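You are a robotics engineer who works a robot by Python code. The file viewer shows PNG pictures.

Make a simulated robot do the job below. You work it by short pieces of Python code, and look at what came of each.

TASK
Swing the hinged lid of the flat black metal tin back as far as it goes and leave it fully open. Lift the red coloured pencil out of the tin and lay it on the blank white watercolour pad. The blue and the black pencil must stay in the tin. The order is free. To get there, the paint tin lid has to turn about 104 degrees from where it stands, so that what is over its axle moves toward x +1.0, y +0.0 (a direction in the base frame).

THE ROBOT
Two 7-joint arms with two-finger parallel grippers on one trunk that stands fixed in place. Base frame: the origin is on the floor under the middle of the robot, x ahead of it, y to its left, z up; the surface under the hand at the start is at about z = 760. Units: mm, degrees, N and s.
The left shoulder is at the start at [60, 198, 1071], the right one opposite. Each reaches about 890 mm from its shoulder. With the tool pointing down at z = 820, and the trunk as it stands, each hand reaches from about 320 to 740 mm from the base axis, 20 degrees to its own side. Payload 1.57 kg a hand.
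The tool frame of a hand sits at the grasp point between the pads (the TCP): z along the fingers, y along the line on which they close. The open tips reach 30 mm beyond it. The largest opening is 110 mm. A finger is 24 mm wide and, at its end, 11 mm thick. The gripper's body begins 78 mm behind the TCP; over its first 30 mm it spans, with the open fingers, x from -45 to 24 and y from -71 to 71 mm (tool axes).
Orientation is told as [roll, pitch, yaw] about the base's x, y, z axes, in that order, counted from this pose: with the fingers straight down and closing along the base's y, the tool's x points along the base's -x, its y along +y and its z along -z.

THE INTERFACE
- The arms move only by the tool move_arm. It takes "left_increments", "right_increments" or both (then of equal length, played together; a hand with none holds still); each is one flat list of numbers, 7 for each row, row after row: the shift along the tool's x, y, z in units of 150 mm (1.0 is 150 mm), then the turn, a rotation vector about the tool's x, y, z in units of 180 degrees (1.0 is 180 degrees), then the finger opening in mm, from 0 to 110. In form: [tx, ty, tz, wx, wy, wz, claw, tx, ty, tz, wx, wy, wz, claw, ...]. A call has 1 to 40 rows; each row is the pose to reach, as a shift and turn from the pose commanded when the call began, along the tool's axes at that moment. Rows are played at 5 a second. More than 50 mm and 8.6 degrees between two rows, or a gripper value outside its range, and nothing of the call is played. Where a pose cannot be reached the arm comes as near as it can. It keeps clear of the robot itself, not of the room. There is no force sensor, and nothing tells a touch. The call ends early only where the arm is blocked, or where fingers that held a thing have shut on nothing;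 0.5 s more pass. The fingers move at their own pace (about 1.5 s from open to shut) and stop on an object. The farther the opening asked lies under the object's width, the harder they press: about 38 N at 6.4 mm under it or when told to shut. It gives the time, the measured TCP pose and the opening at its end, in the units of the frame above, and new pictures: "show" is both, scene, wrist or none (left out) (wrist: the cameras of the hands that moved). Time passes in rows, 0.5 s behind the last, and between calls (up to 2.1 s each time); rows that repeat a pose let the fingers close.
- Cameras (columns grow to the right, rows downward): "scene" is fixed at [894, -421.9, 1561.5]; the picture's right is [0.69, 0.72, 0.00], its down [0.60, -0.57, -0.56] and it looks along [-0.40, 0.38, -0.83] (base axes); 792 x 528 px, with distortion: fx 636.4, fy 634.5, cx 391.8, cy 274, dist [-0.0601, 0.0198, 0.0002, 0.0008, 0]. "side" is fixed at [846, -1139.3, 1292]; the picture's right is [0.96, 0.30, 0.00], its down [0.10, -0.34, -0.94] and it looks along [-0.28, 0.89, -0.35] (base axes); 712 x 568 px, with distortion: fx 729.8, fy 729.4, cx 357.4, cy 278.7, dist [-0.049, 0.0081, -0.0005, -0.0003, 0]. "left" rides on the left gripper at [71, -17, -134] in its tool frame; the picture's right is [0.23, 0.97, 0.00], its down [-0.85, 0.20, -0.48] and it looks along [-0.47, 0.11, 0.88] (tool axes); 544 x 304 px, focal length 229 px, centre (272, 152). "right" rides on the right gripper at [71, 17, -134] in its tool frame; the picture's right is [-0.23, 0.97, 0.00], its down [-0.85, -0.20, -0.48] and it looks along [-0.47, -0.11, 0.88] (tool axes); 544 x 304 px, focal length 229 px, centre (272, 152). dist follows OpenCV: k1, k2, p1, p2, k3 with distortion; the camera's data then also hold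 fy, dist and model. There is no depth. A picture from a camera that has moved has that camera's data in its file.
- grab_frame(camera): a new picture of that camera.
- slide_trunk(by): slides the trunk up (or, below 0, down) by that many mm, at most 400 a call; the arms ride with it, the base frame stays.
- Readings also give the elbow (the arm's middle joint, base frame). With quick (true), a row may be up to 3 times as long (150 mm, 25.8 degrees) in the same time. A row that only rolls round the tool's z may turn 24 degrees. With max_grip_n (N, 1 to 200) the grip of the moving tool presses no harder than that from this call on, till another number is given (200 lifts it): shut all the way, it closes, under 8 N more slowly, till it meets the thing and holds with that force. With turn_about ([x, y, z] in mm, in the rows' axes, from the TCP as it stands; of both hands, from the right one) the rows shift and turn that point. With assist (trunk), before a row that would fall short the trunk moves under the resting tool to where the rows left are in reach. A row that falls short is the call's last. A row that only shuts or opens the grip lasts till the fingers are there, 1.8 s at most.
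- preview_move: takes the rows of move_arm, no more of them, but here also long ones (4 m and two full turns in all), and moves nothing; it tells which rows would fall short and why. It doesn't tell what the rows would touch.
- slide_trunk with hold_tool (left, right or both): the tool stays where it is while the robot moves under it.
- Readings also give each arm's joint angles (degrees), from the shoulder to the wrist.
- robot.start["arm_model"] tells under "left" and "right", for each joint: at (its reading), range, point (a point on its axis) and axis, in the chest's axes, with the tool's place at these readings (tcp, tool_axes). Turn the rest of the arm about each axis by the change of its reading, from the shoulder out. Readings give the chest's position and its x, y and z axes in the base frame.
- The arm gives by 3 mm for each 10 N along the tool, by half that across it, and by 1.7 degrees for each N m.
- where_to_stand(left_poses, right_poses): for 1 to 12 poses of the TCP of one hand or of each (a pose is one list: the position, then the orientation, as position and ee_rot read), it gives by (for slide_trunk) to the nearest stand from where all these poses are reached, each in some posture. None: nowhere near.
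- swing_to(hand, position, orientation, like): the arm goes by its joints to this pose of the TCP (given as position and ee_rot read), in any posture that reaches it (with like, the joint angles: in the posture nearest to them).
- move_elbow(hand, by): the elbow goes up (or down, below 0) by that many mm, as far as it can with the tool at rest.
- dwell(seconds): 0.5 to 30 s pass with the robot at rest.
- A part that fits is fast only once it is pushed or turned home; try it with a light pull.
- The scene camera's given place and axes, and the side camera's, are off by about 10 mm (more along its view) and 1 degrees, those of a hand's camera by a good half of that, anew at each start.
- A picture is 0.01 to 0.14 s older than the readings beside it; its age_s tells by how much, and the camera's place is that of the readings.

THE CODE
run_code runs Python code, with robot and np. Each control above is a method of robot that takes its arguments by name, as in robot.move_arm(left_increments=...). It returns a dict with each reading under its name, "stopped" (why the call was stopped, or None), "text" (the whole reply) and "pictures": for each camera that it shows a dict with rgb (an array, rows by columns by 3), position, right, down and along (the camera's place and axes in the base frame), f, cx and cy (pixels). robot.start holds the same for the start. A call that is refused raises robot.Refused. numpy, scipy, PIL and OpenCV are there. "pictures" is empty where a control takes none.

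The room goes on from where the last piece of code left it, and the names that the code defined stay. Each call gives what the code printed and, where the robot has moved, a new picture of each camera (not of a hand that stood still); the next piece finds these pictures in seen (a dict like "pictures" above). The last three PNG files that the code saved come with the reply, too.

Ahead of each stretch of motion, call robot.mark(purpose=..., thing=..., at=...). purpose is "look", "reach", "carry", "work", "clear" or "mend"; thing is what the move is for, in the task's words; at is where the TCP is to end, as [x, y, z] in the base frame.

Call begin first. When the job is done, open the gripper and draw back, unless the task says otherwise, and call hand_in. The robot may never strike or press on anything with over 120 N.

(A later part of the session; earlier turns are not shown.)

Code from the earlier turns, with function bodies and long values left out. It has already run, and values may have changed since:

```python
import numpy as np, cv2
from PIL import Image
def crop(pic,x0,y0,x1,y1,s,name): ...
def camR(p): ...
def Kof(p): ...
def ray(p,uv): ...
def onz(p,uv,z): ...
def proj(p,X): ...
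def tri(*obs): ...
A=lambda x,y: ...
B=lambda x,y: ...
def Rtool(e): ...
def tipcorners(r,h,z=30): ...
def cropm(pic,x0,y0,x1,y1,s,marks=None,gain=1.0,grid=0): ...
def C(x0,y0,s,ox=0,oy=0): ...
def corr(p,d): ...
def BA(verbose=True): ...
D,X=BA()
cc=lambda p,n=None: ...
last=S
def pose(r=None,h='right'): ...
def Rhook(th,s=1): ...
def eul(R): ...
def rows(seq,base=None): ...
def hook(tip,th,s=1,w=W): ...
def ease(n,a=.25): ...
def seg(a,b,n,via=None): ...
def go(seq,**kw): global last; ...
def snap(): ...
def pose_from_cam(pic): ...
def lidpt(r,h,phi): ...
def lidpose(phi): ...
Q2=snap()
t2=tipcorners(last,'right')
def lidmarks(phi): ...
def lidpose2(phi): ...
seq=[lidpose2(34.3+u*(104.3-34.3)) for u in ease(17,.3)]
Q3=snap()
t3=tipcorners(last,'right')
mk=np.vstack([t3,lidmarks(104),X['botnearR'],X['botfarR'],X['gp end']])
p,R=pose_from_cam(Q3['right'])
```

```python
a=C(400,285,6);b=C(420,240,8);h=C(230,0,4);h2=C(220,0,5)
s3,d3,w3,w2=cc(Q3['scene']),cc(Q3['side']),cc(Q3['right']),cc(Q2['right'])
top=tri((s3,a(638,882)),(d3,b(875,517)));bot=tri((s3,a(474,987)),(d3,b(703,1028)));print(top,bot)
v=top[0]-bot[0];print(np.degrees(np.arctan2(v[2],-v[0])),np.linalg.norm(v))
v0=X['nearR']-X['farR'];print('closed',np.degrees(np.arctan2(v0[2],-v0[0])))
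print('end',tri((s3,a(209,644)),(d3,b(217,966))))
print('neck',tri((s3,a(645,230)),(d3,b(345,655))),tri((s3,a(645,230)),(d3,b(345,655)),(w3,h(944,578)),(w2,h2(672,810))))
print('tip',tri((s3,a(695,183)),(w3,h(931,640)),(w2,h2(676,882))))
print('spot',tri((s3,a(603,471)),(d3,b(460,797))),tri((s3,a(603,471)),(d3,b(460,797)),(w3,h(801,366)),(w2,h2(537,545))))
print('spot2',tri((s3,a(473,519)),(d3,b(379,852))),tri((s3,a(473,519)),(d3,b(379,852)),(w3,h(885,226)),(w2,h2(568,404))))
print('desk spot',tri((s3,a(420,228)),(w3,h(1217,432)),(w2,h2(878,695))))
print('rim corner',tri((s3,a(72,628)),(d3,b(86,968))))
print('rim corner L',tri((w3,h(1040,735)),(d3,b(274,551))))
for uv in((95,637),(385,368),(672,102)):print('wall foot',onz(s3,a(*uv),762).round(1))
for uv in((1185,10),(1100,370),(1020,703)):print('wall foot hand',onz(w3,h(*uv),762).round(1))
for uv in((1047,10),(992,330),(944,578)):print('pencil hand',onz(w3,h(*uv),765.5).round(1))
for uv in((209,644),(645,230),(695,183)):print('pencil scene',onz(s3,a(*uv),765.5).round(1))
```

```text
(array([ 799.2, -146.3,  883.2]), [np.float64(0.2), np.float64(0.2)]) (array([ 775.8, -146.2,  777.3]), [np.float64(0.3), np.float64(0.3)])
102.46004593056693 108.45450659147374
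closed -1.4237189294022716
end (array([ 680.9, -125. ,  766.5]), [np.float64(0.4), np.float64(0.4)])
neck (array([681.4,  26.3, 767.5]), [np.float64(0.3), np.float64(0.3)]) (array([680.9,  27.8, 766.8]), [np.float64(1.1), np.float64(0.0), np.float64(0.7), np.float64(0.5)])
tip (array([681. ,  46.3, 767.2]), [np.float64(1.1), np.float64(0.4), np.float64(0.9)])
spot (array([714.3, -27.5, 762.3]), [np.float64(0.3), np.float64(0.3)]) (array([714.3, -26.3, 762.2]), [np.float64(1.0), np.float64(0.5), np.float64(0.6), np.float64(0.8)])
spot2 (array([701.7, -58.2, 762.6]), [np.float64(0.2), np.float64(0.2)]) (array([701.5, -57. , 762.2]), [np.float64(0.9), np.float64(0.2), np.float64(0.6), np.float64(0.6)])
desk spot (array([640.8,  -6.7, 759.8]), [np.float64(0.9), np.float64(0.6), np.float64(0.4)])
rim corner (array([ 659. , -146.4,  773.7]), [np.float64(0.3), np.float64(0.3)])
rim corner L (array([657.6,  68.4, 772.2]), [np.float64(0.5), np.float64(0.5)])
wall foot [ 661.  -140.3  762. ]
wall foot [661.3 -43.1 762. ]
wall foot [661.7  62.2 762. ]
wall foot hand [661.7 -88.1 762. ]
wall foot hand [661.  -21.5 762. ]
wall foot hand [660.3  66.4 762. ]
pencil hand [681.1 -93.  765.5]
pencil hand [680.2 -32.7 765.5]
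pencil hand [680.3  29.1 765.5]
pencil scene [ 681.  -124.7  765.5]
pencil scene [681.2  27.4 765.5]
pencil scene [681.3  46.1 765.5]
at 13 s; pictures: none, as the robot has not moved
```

```python
def bez(ps,u):
    ps=[np.array(p,float) for p in ps]
    while len(ps)>1: ps=[(1-u)*p+u*q for p,q in zip(ps,ps[1:])]
    return ps[0]
p,R=pose();c0=p+R@[0,0,30];print(c0)
seq=[]
for u in ease(15,.3):
    c=bez([c0,c0+[-45,0,32],[681.7,-43,885],[681.7,-43,788]],u);th=57.6+(90-57.6)*min(1,u/.95);Rr_=Rhook(th);w=float(np.interp(u,[0,.25,.7],[30,30,14]))
    seq.append((c-Rr_@[0,0,30],Rr_,w))
    print(round(u,2),round(th),'far tip',(c+Rr_@[0,-w/2,0]).round()[[0,2]],'body',(c+Rr_@[0,-71,-108]).round()[[0,2]],'wrist',(c+Rr_@[0,0,-273]).round()[[0,2]])
print(robot.preview_move(right_increments=rows(seq))['text'])
```

```text
[808.17486023 -38.68809708 897.17020081]
0.01 58 far tip [819. 906.] body [ 810. 1027.] wrist [ 662. 1130.]
0.04 59 far tip [815. 909.] body [ 808. 1030.] wrist [ 662. 1135.]
0.09 61 far tip [808. 912.] body [ 804. 1033.] wrist [ 661. 1143.]
0.17 63 far tip [796. 914.] body [ 798. 1035.] wrist [ 660. 1151.]
0.26 67 far tip [781. 913.] body [ 789. 1034.] wrist [ 659. 1158.]
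0.36 70 far tip [764. 908.] body [ 781. 1029.] wrist [ 657. 1160.]
0.45 73 far tip [746. 899.] body [ 772. 1020.] wrist [ 656. 1157.]
0.55 76 far tip [730. 887.] body [ 764. 1007.] wrist [ 656. 1150.]
0.64 79 far tip [715. 872.] body [758. 990.] wrist [ 658. 1139.]
0.74 83 far tip [703. 854.] body [753. 969.] wrist [ 662. 1124.]
0.83 86 far tip [695. 833.] body [751. 945.] wrist [ 669. 1105.]
0.91 88 far tip [691. 814.] body [752. 924.] wrist [ 677. 1087.]
0.96 90 far tip [689. 800.] body [753. 908.] wrist [ 682. 1073.]
0.99 90 far tip [689. 791.] body [753. 899.] wrist [ 682. 1064.]
1.0 90 far tip [689. 788.] body [753. 896.] wrist [ 682. 1061.]
every row is in reach
at 13 s; pictures: scene, side
```

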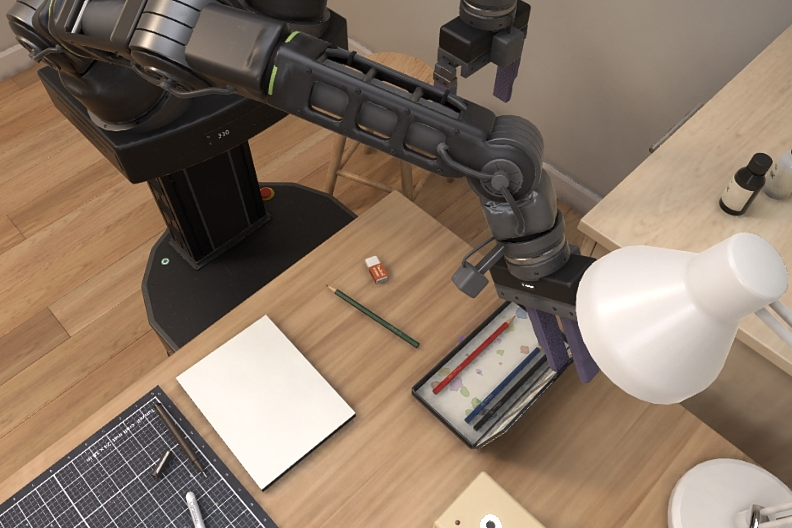

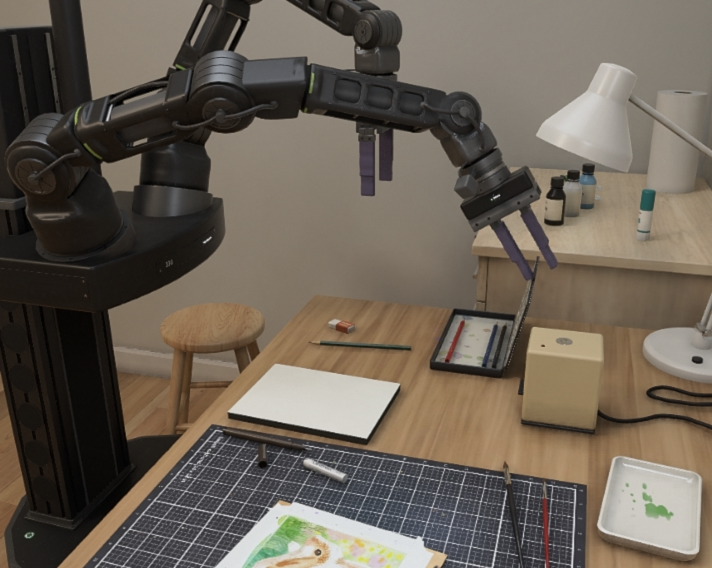

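```python
robot.mark(purpose='reach',thing='red coloured pencil',at=[float(v) for v in seq[-1][0]])
r4=go(seq)
```

```text
time: 16.0
left_position: [498.4, 127.7, 1001.4]
left_ee_rot: [0.0, 0.1, 0.1]
left_gripper_width: 110.1
left_joint angles: [-20.8, 21.3, -5.5, 98.5, -18.9, 67.0, 24.0]
left_elbow: [200.1, 248.1, 1345.3]
right_position: [682.4, -44.0, 818.5]
right_ee_rot: [0.1, -0.2, 89.7]
right_gripper_width: 13.4
right_joint angles: [-7.6, 79.5, 18.1, 32.1, -38.2, 76.9, -66.5]
right_elbow: [366.7, -159.2, 1109.1]
right joints allow a turn about the tool's z of: [250.0, -110.0]
trunk travel left (down, up): [-519.0, 71.0]
chest position: [2.9, 0.9, 1071.5]
chest axes: [[1.0, 0.0, -0.0024], [0.0, 1.0, -0.0003], [0.0024, 0.0003, 1.0]]
err [ 0.7 -1.   0.5] 0.37
at 16 s; pictures: scene, right, side
```

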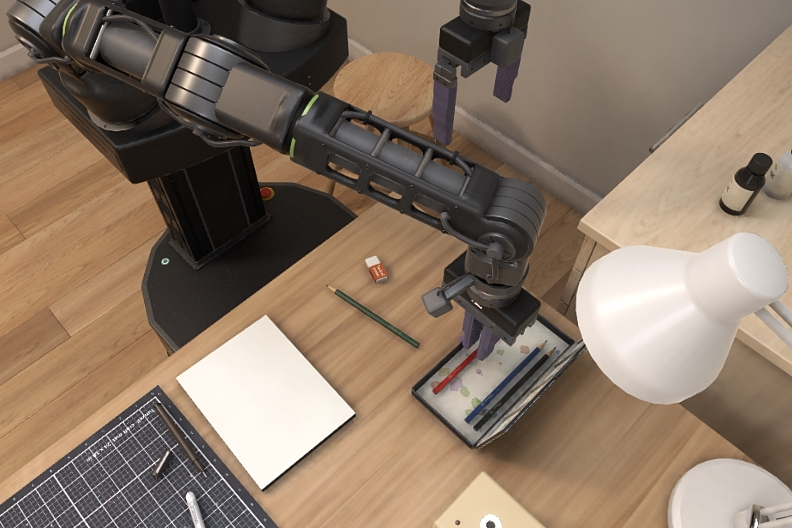

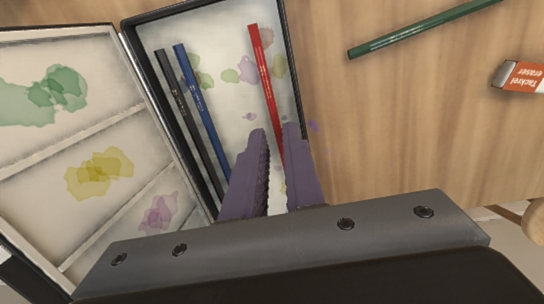

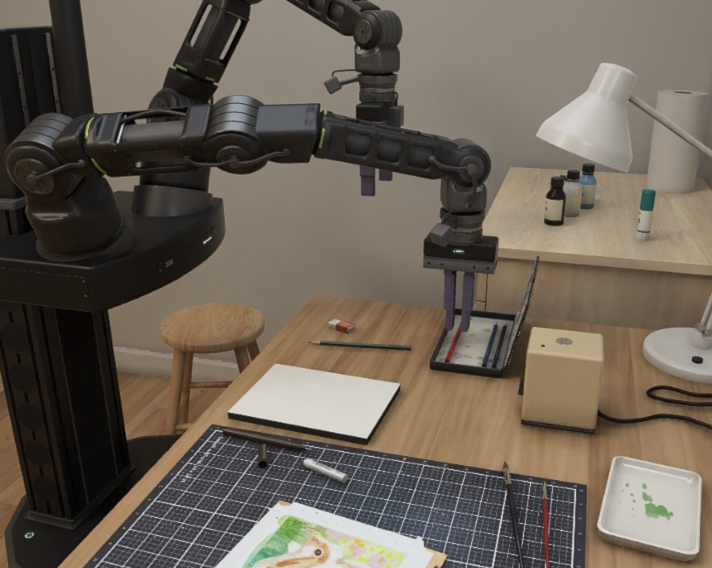

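```python
Q4=snap();t4=tipcorners(last,'right')
pen=np.array([[681,y,766.3] for y in(-125,-100,-75,-55,-30,27)])
mk=np.vstack([t4,pen,[[701.5,-57.5,762.2]],[[661.3,y,762] for y in(-100,-55)],X['gp end']])
Image.fromarray(cropm(cc(Q4['right']),210,10,370,170,7,np.vstack([mk,t4[[1,2,5,6]]-[0,0,25]]),1.4)).save('a.png')
Image.fromarray(cropm(cc(Q4['side']),420,300,510,385,12,mk,1.5)).save('b.png')
Image.fromarray(cropm(cc(Q4['scene']),420,315,515,405,12,mk,1.5)).save('c.png')
p,R=pose_from_cam(Q4['right']);print(p,eul(R))
```

```text
[681.61124932 -44.25210599 817.70301714] [ 1.23256284e-03 -1.97317186e-01  8.96546769e+01]
at 16 s; pictures: a.png, b.png, c.png
```

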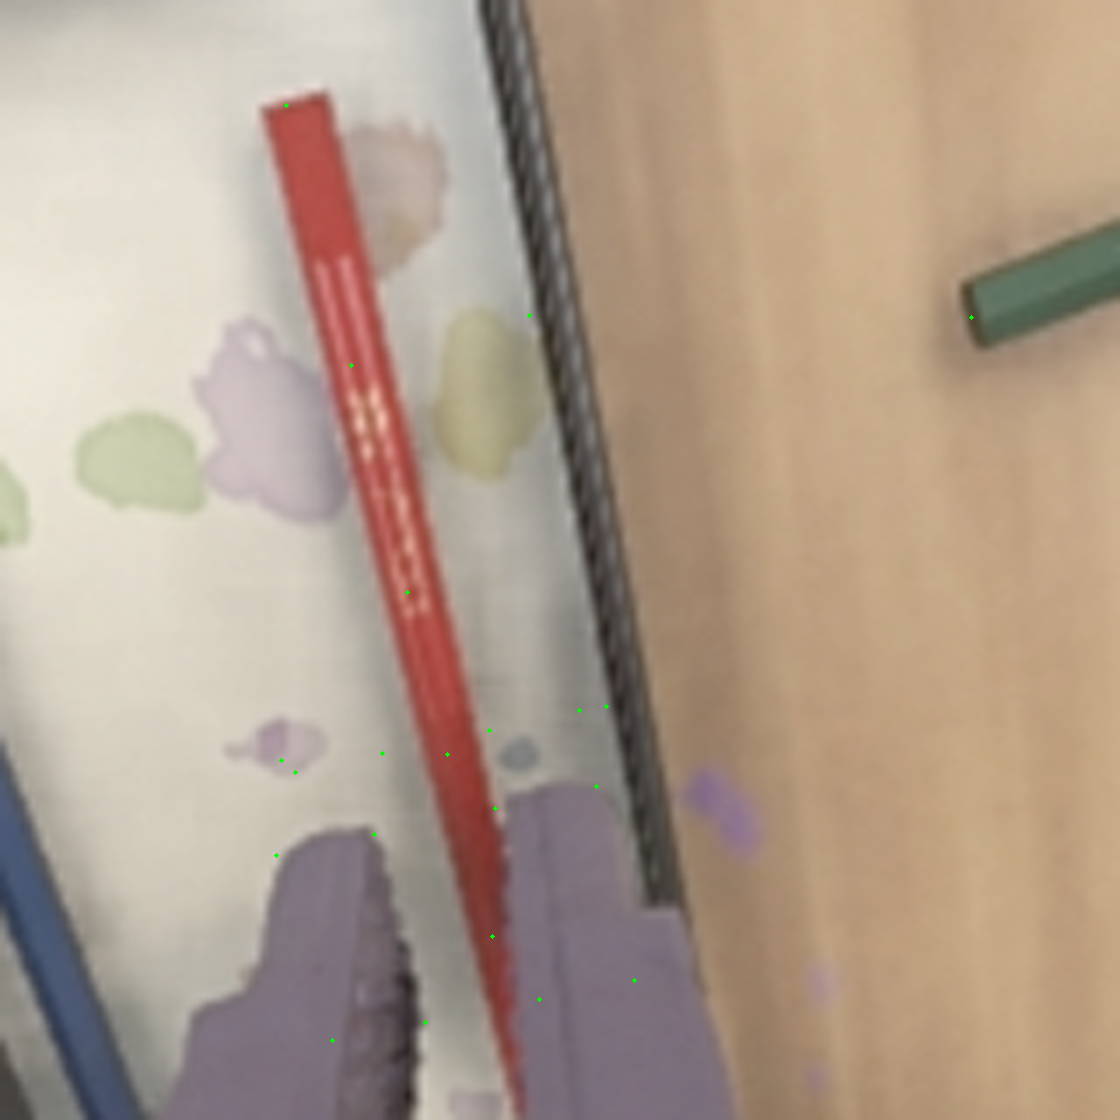

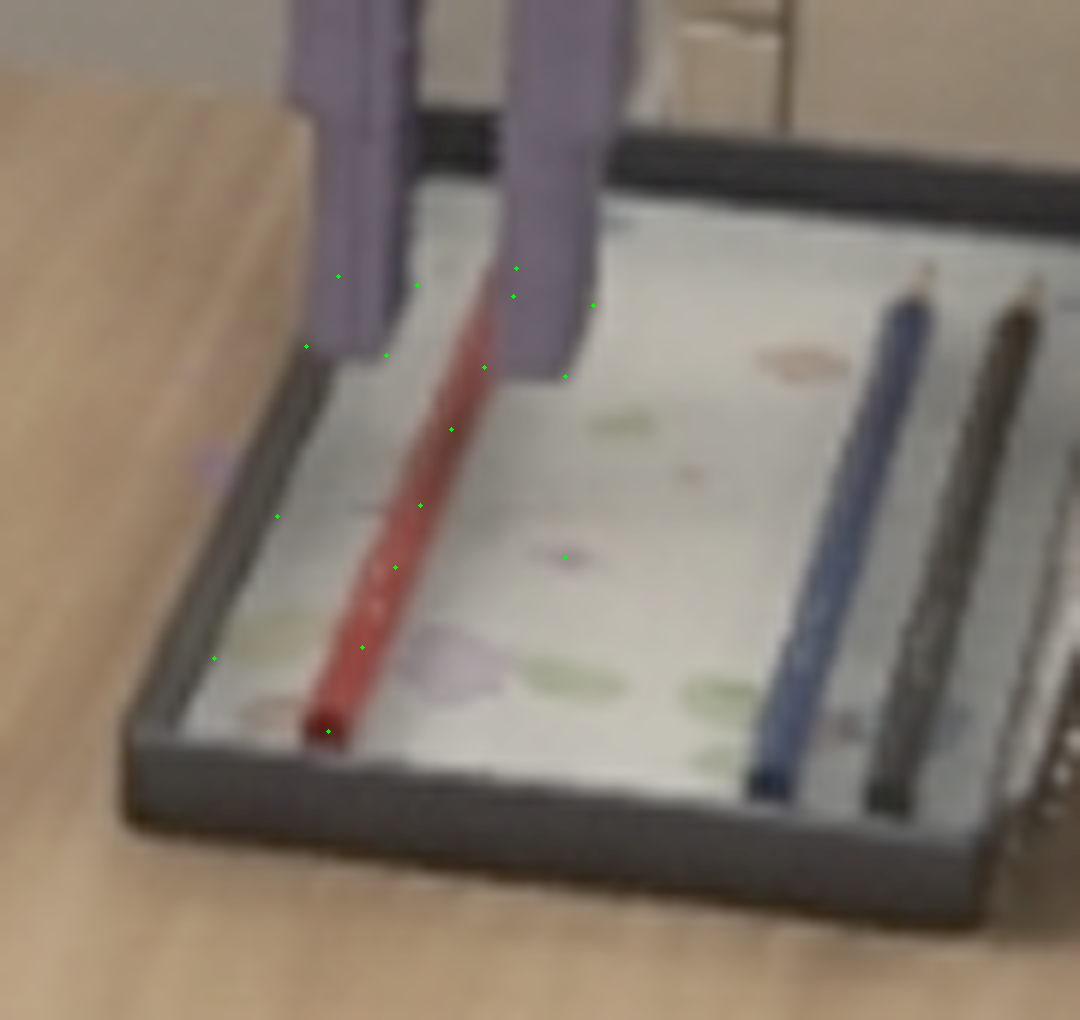

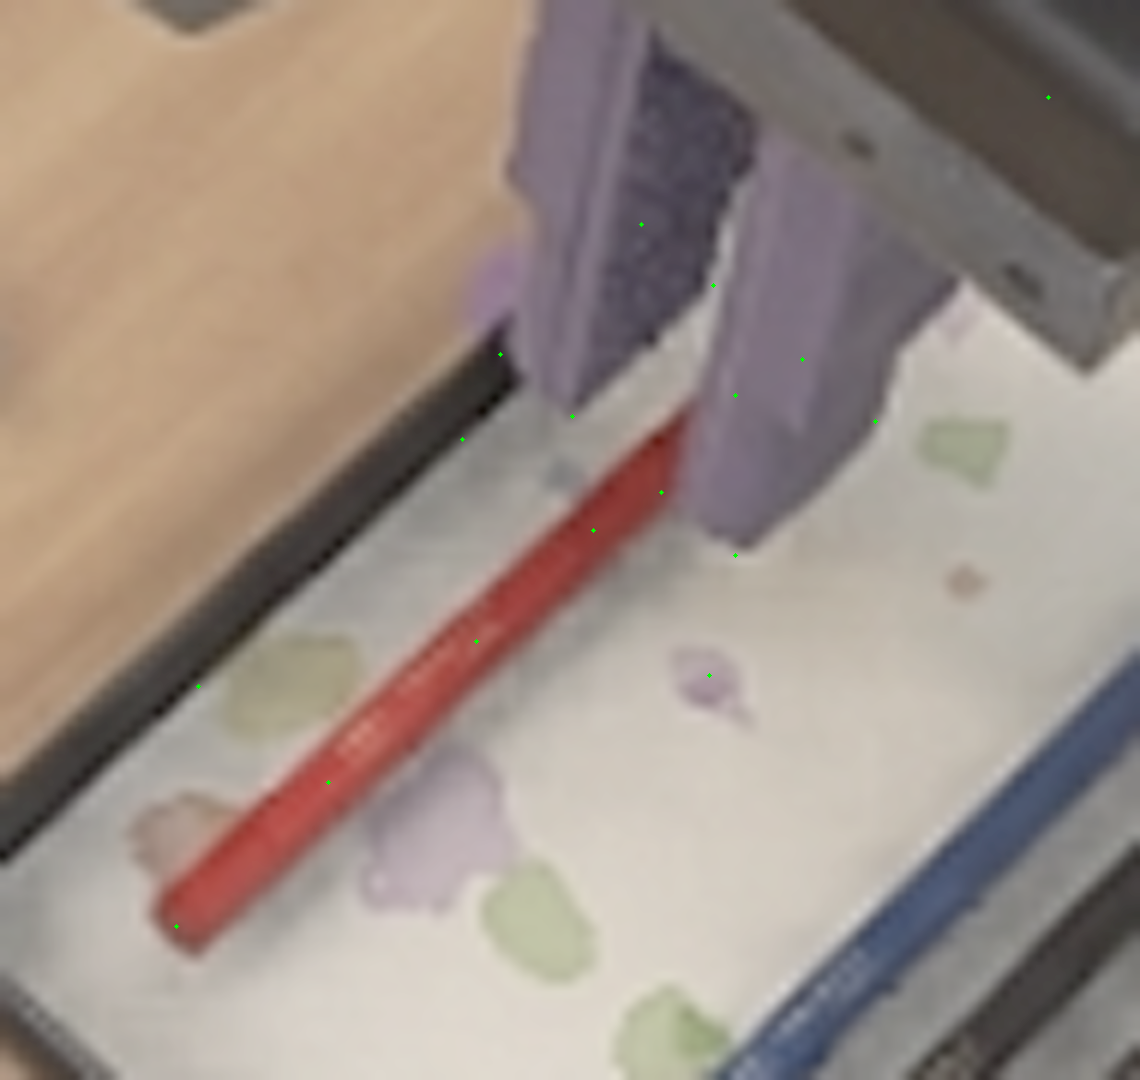

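```python
p,R=pose();g=(np.array([681.2,-44,793.3]),Rhook(90),14)
robot.mark(purpose='reach',thing='red coloured pencil',at=[float(v) for v in g[0]])
seq=seg((p,R,14),g,5)+[(g[0],g[1],0)]
r5=go(seq,max_grip_n=15)
```

```text
time: 18.4
left_position: [498.4, 127.6, 1001.4]
left_ee_rot: [0.0, 0.1, 0.1]
left_gripper_width: 110.1
left_joint angles: [-20.8, 21.3, -5.5, 98.5, -18.9, 67.0, 24.0]
left_elbow: [200.1, 248.1, 1345.3]
right_position: [681.8, -42.4, 793.9]
right_ee_rot: [0.1, 0.0, 90.4]
right_gripper_width: 7.0
right_joint angles: [-7.7, 82.8, 17.5, 29.7, -38.5, 75.8, -67.4]
right_elbow: [369.2, -150.1, 1092.9]
right joints allow a turn about the tool's z of: [250.0, -110.0]
trunk travel left (down, up): [-519.0, 71.0]
chest position: [2.6, 0.7, 1071.5]
chest axes: [[1.0, 0.0, -0.0021], [0.0, 1.0, -0.0002], [0.0021, 0.0002, 1.0]]
err [0.6 1.6 0.6] 0.41
at 18 s; pictures: scene, right, side
```

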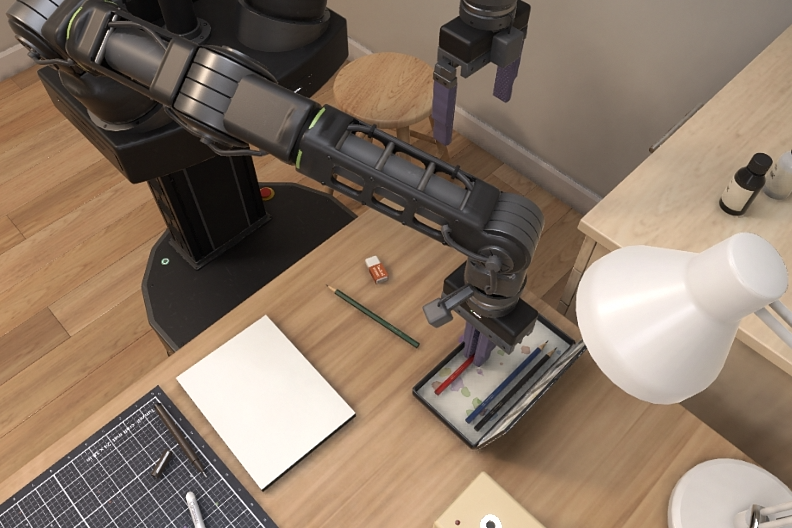

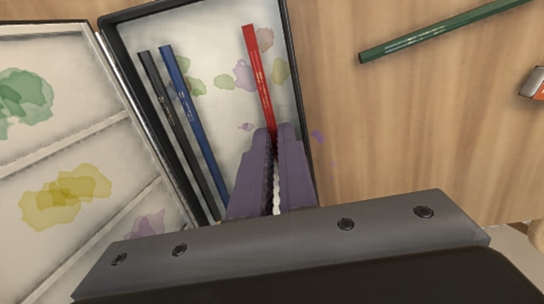

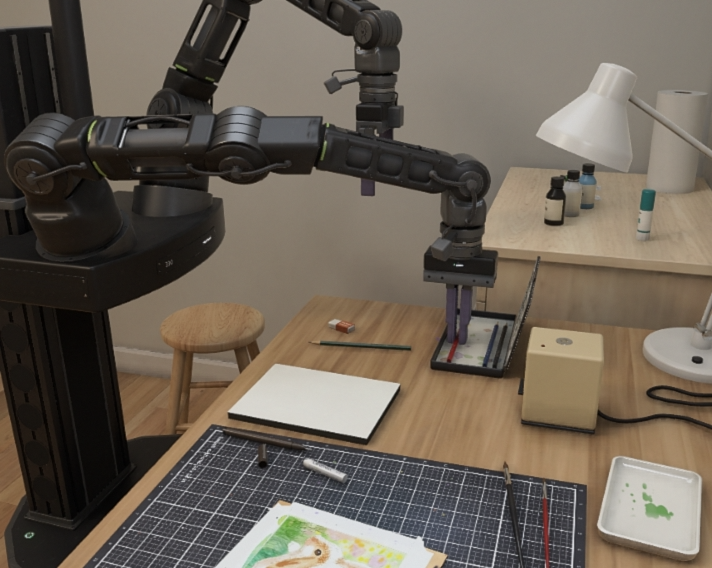

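```python
Q5=snap();p,R=pose();e=np.array([522.5,-290.5,801.0])
ctrl=[p,p+[0,0,55],p+[0,0,75],e+[0,0,70],e+[0,0,45],e]
seq=[]
for u in ease(21,.25):
    s=np.clip((u-.15)/.72,0,1);s=s*s*(3-2*s)
    seq.append((bez(ctrl,u),Rtool([0,0,90.3+(-2.7-90.3)*s]),0))
print([round(np.linalg.norm(a[0]-b[0])) for a,b in zip(seq,seq[1:])],[round(eul(a[1])[2]) for a in seq])
robot.mark(purpose='carry',thing='red coloured pencil',at=[float(v) for v in e])
try: r6=go(seq)
except robot.Refused as ex:
    print(ex);seq=[]
    for u in ease(23,.22):
        s=np.interp(np.clip((u-.14)/.76,0,1),np.linspace(0,1,51),np.r_[0,ease(50,.18)])
        seq.append((bez(ctrl,u),Rtool([0,0,90.3+(-2.7-90.3)*s]),0))
    r6=go(seq)
```

```text
[5, 8, 10, 12, 16, 21, 26, 31, 34, 35, 34, 31, 26, 21, 16, 11, 8, 6, 4, 1] [90, 90, 90, 90, 90, 88, 83, 74, 64, 52, 40, 28, 17, 7, 1, -2, -3, -3, -3, -3, -3]
row 9 steps farther than a row can; nothing moved
time: 23.4
left_position: [498.4, 127.0, 1001.5]
left_ee_rot: [0.0, 0.1, 0.1]
left_gripper_width: 110.1
left_joint angles: [-20.8, 21.4, -5.5, 98.3, -18.8, 67.1, 24.0]
left_elbow: [200.1, 248.1, 1345.3]
right_position: [520.6, -292.4, 801.7]
right_ee_rot: [-0.2, -0.1, -3.0]
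right_gripper_width: 7.0
right_joint angles: [10.2, 36.5, -1.9, 100.2, -28.2, 42.5, 12.1]
right_elbow: [267.6, -312.3, 1265.4]
right joints allow a turn about the tool's z of: [220.0, -200.0]
trunk travel left (down, up): [-519.0, 71.0]
chest position: [1.7, -1.1, 1070.6]
chest axes: [[1.0, 0.0, -0.0019], [0.0, 1.0, 0.0004], [0.0019, -0.0004, 1.0]]
err [-1.9 -1.9  0.7] 0.37
at 23 s; pictures: scene, right, side
```

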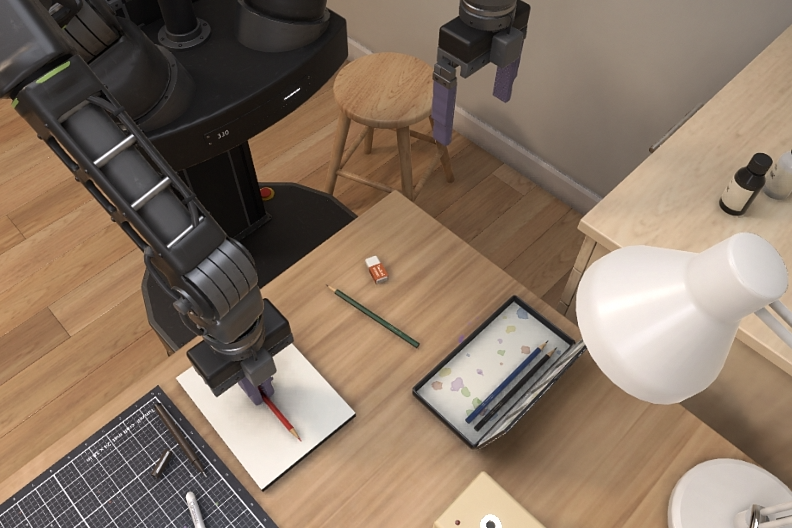

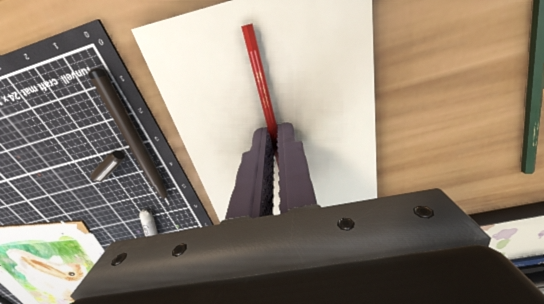

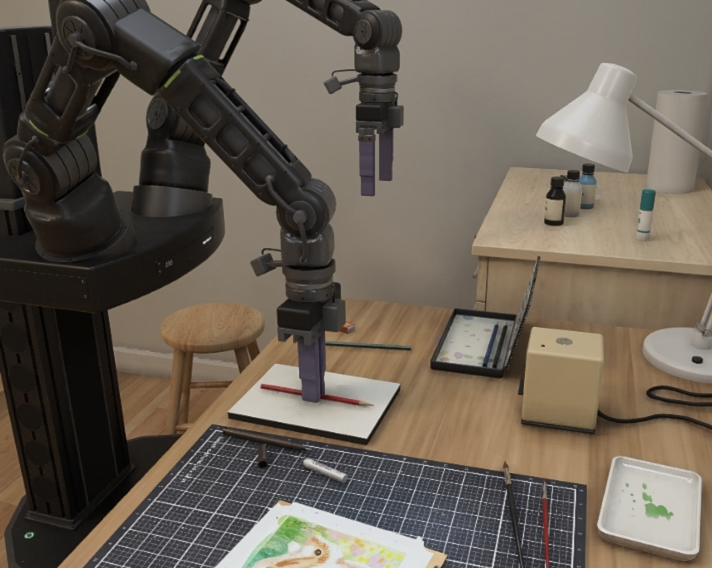

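```python
p,R=pose();d=p+[0,0,-1.7]
robot.mark(purpose='carry',thing='red coloured pencil',at=[float(v) for v in d])
go([(d,R,0)])
p,R=pose();up=p+[-35,10,150]
robot.mark(purpose='clear',thing='red coloured pencil',at=[float(v) for v in up])
r7=go([(p,R,28)]+seg((p,R,28),(up,R,70),8,via=p+[0,0,80]))
```

```text
time: 23.7
left_position: [498.3, 127.0, 1001.5]
left_ee_rot: [0.0, 0.1, 0.1]
left_gripper_width: 110.1
left_joint angles: [-20.8, 21.4, -5.5, 98.3, -18.8, 67.1, 24.0]
left_elbow: [197.5, 247.1, 1345.6]
right_position: [520.7, -292.2, 801.4]
right_ee_rot: [-0.2, 0.1, -2.8]
right_gripper_width: 7.0
right_joint angles: [10.1, 36.6, -1.9, 100.1, -28.2, 42.6, 12.0]
right_elbow: [268.2, -310.0, 1267.6]
right joints allow a turn about the tool's z of: [220.0, -200.0]
trunk travel left (down, up): [-519.0, 71.0]
chest position: [1.5, -1.1, 1070.6]
chest axes: [[1.0, -0.0001, -0.0017], [0.0001, 1.0, 0.0004], [0.0017, -0.0004, 1.0]]
err [0.1 0.2 1.4] 0.28
time: 26.8
left_position: [498.7, 127.4, 1000.9]
left_ee_rot: [0.0, 0.1, 0.1]
left_gripper_width: 110.1
left_joint angles: [-20.7, 21.5, -5.5, 98.3, -18.8, 67.0, 23.9]
left_elbow: [198.6, 248.3, 1341.5]
right_position: [486.5, -280.1, 949.0]
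right_ee_rot: [-0.1, 0.0, -2.9]
right_gripper_width: 70.6
right_joint angles: [5.6, 16.3, 1.1, 105.0, -23.9, 59.3, 10.8]
right_elbow: [177.9, -305.7, 1335.8]
right joints allow a turn about the tool's z of: [170.0, -190.0]
trunk travel left (down, up): [-519.0, 71.0]
chest position: [1.4, -1.1, 1070.5]
chest axes: [[1.0, 0.0, -0.0016], [0.0, 1.0, 0.0003], [0.0016, -0.0003, 1.0]]
err [ 0.8  2.1 -2.4] 0.17
at 27 s; pictures: scene, right, side
```

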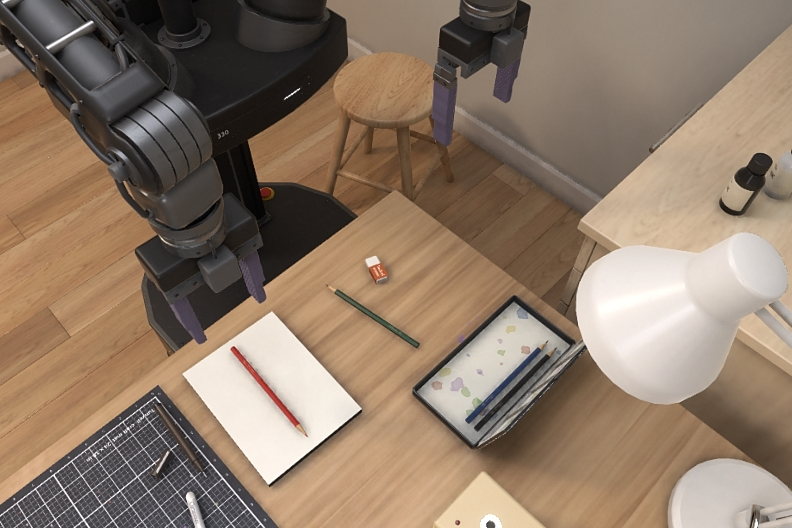

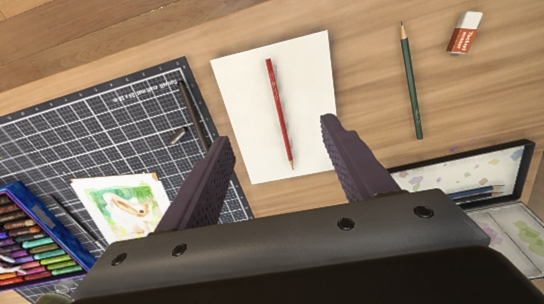

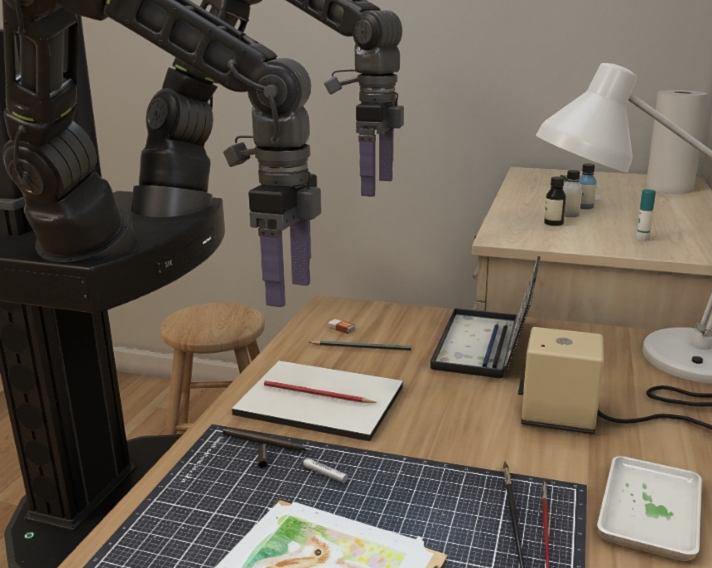

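```python
Q7=snap();s7=cc(Q7['scene'])
for k,uv in(('pad1',(272,311)),('pad2',(361.5,408.5)),('pad3',(270,485)),('pad4',(182.5,373.5))): print(k,(onz(s7,uv,768.5)-X[k]).round(1))
Image.fromarray(np.hstack([cropm(cc(Q['side']),480,245,565,385,7,lidmarks(104),1.5) for Q in(Q3,Q7)])).save('a.png')
Image.fromarray(cropm(s7,400,285,605,460,6,lidmarks(104),1.5)).save('b.png')
Image.fromarray(cropm(s7,165,295,375,500,5,[X['pad%d'%i] for i in(1,2,3,4)])).save('c.png')
```

```text
pad1 [ 2.8 10.  -0.2]
pad2 [ 1.8  9.2 -0.5]
pad3 [ 3.2 10.5  0.3]
pad4 [ 1.9 10.1  0.6]
at 27 s; pictures: a.png, b.png, c.png
```

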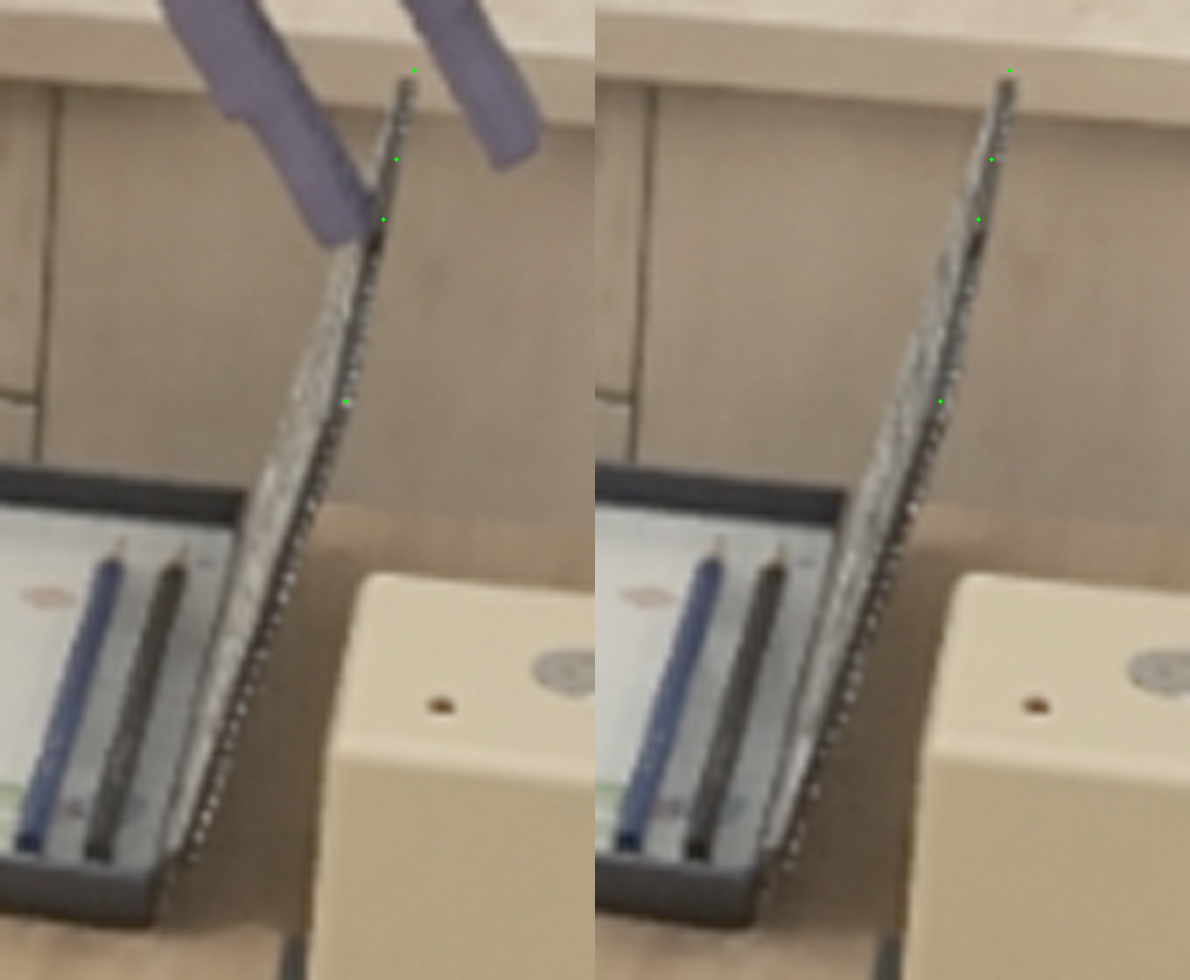

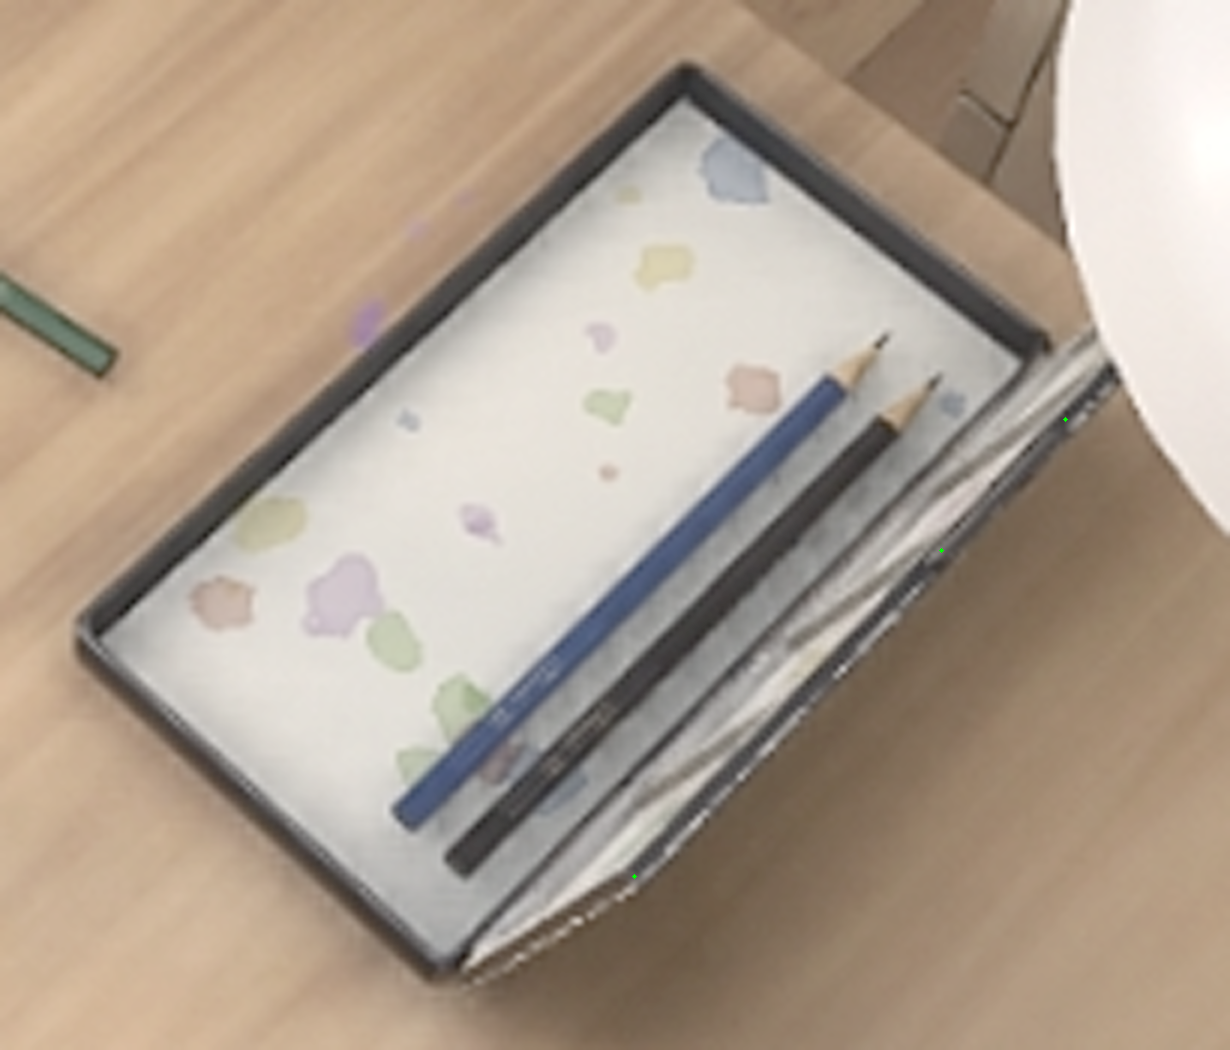

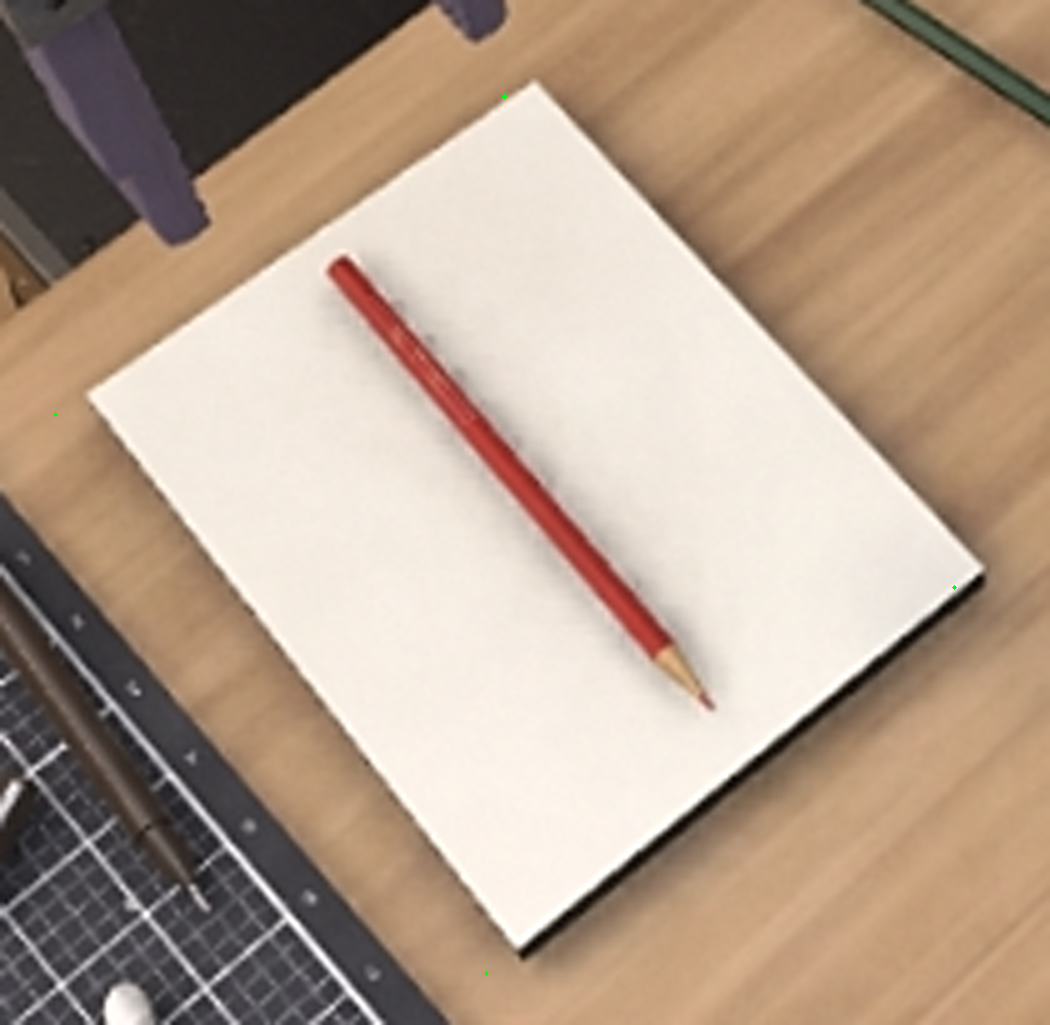

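Request:
hand_in()

```text
Handed in.
```

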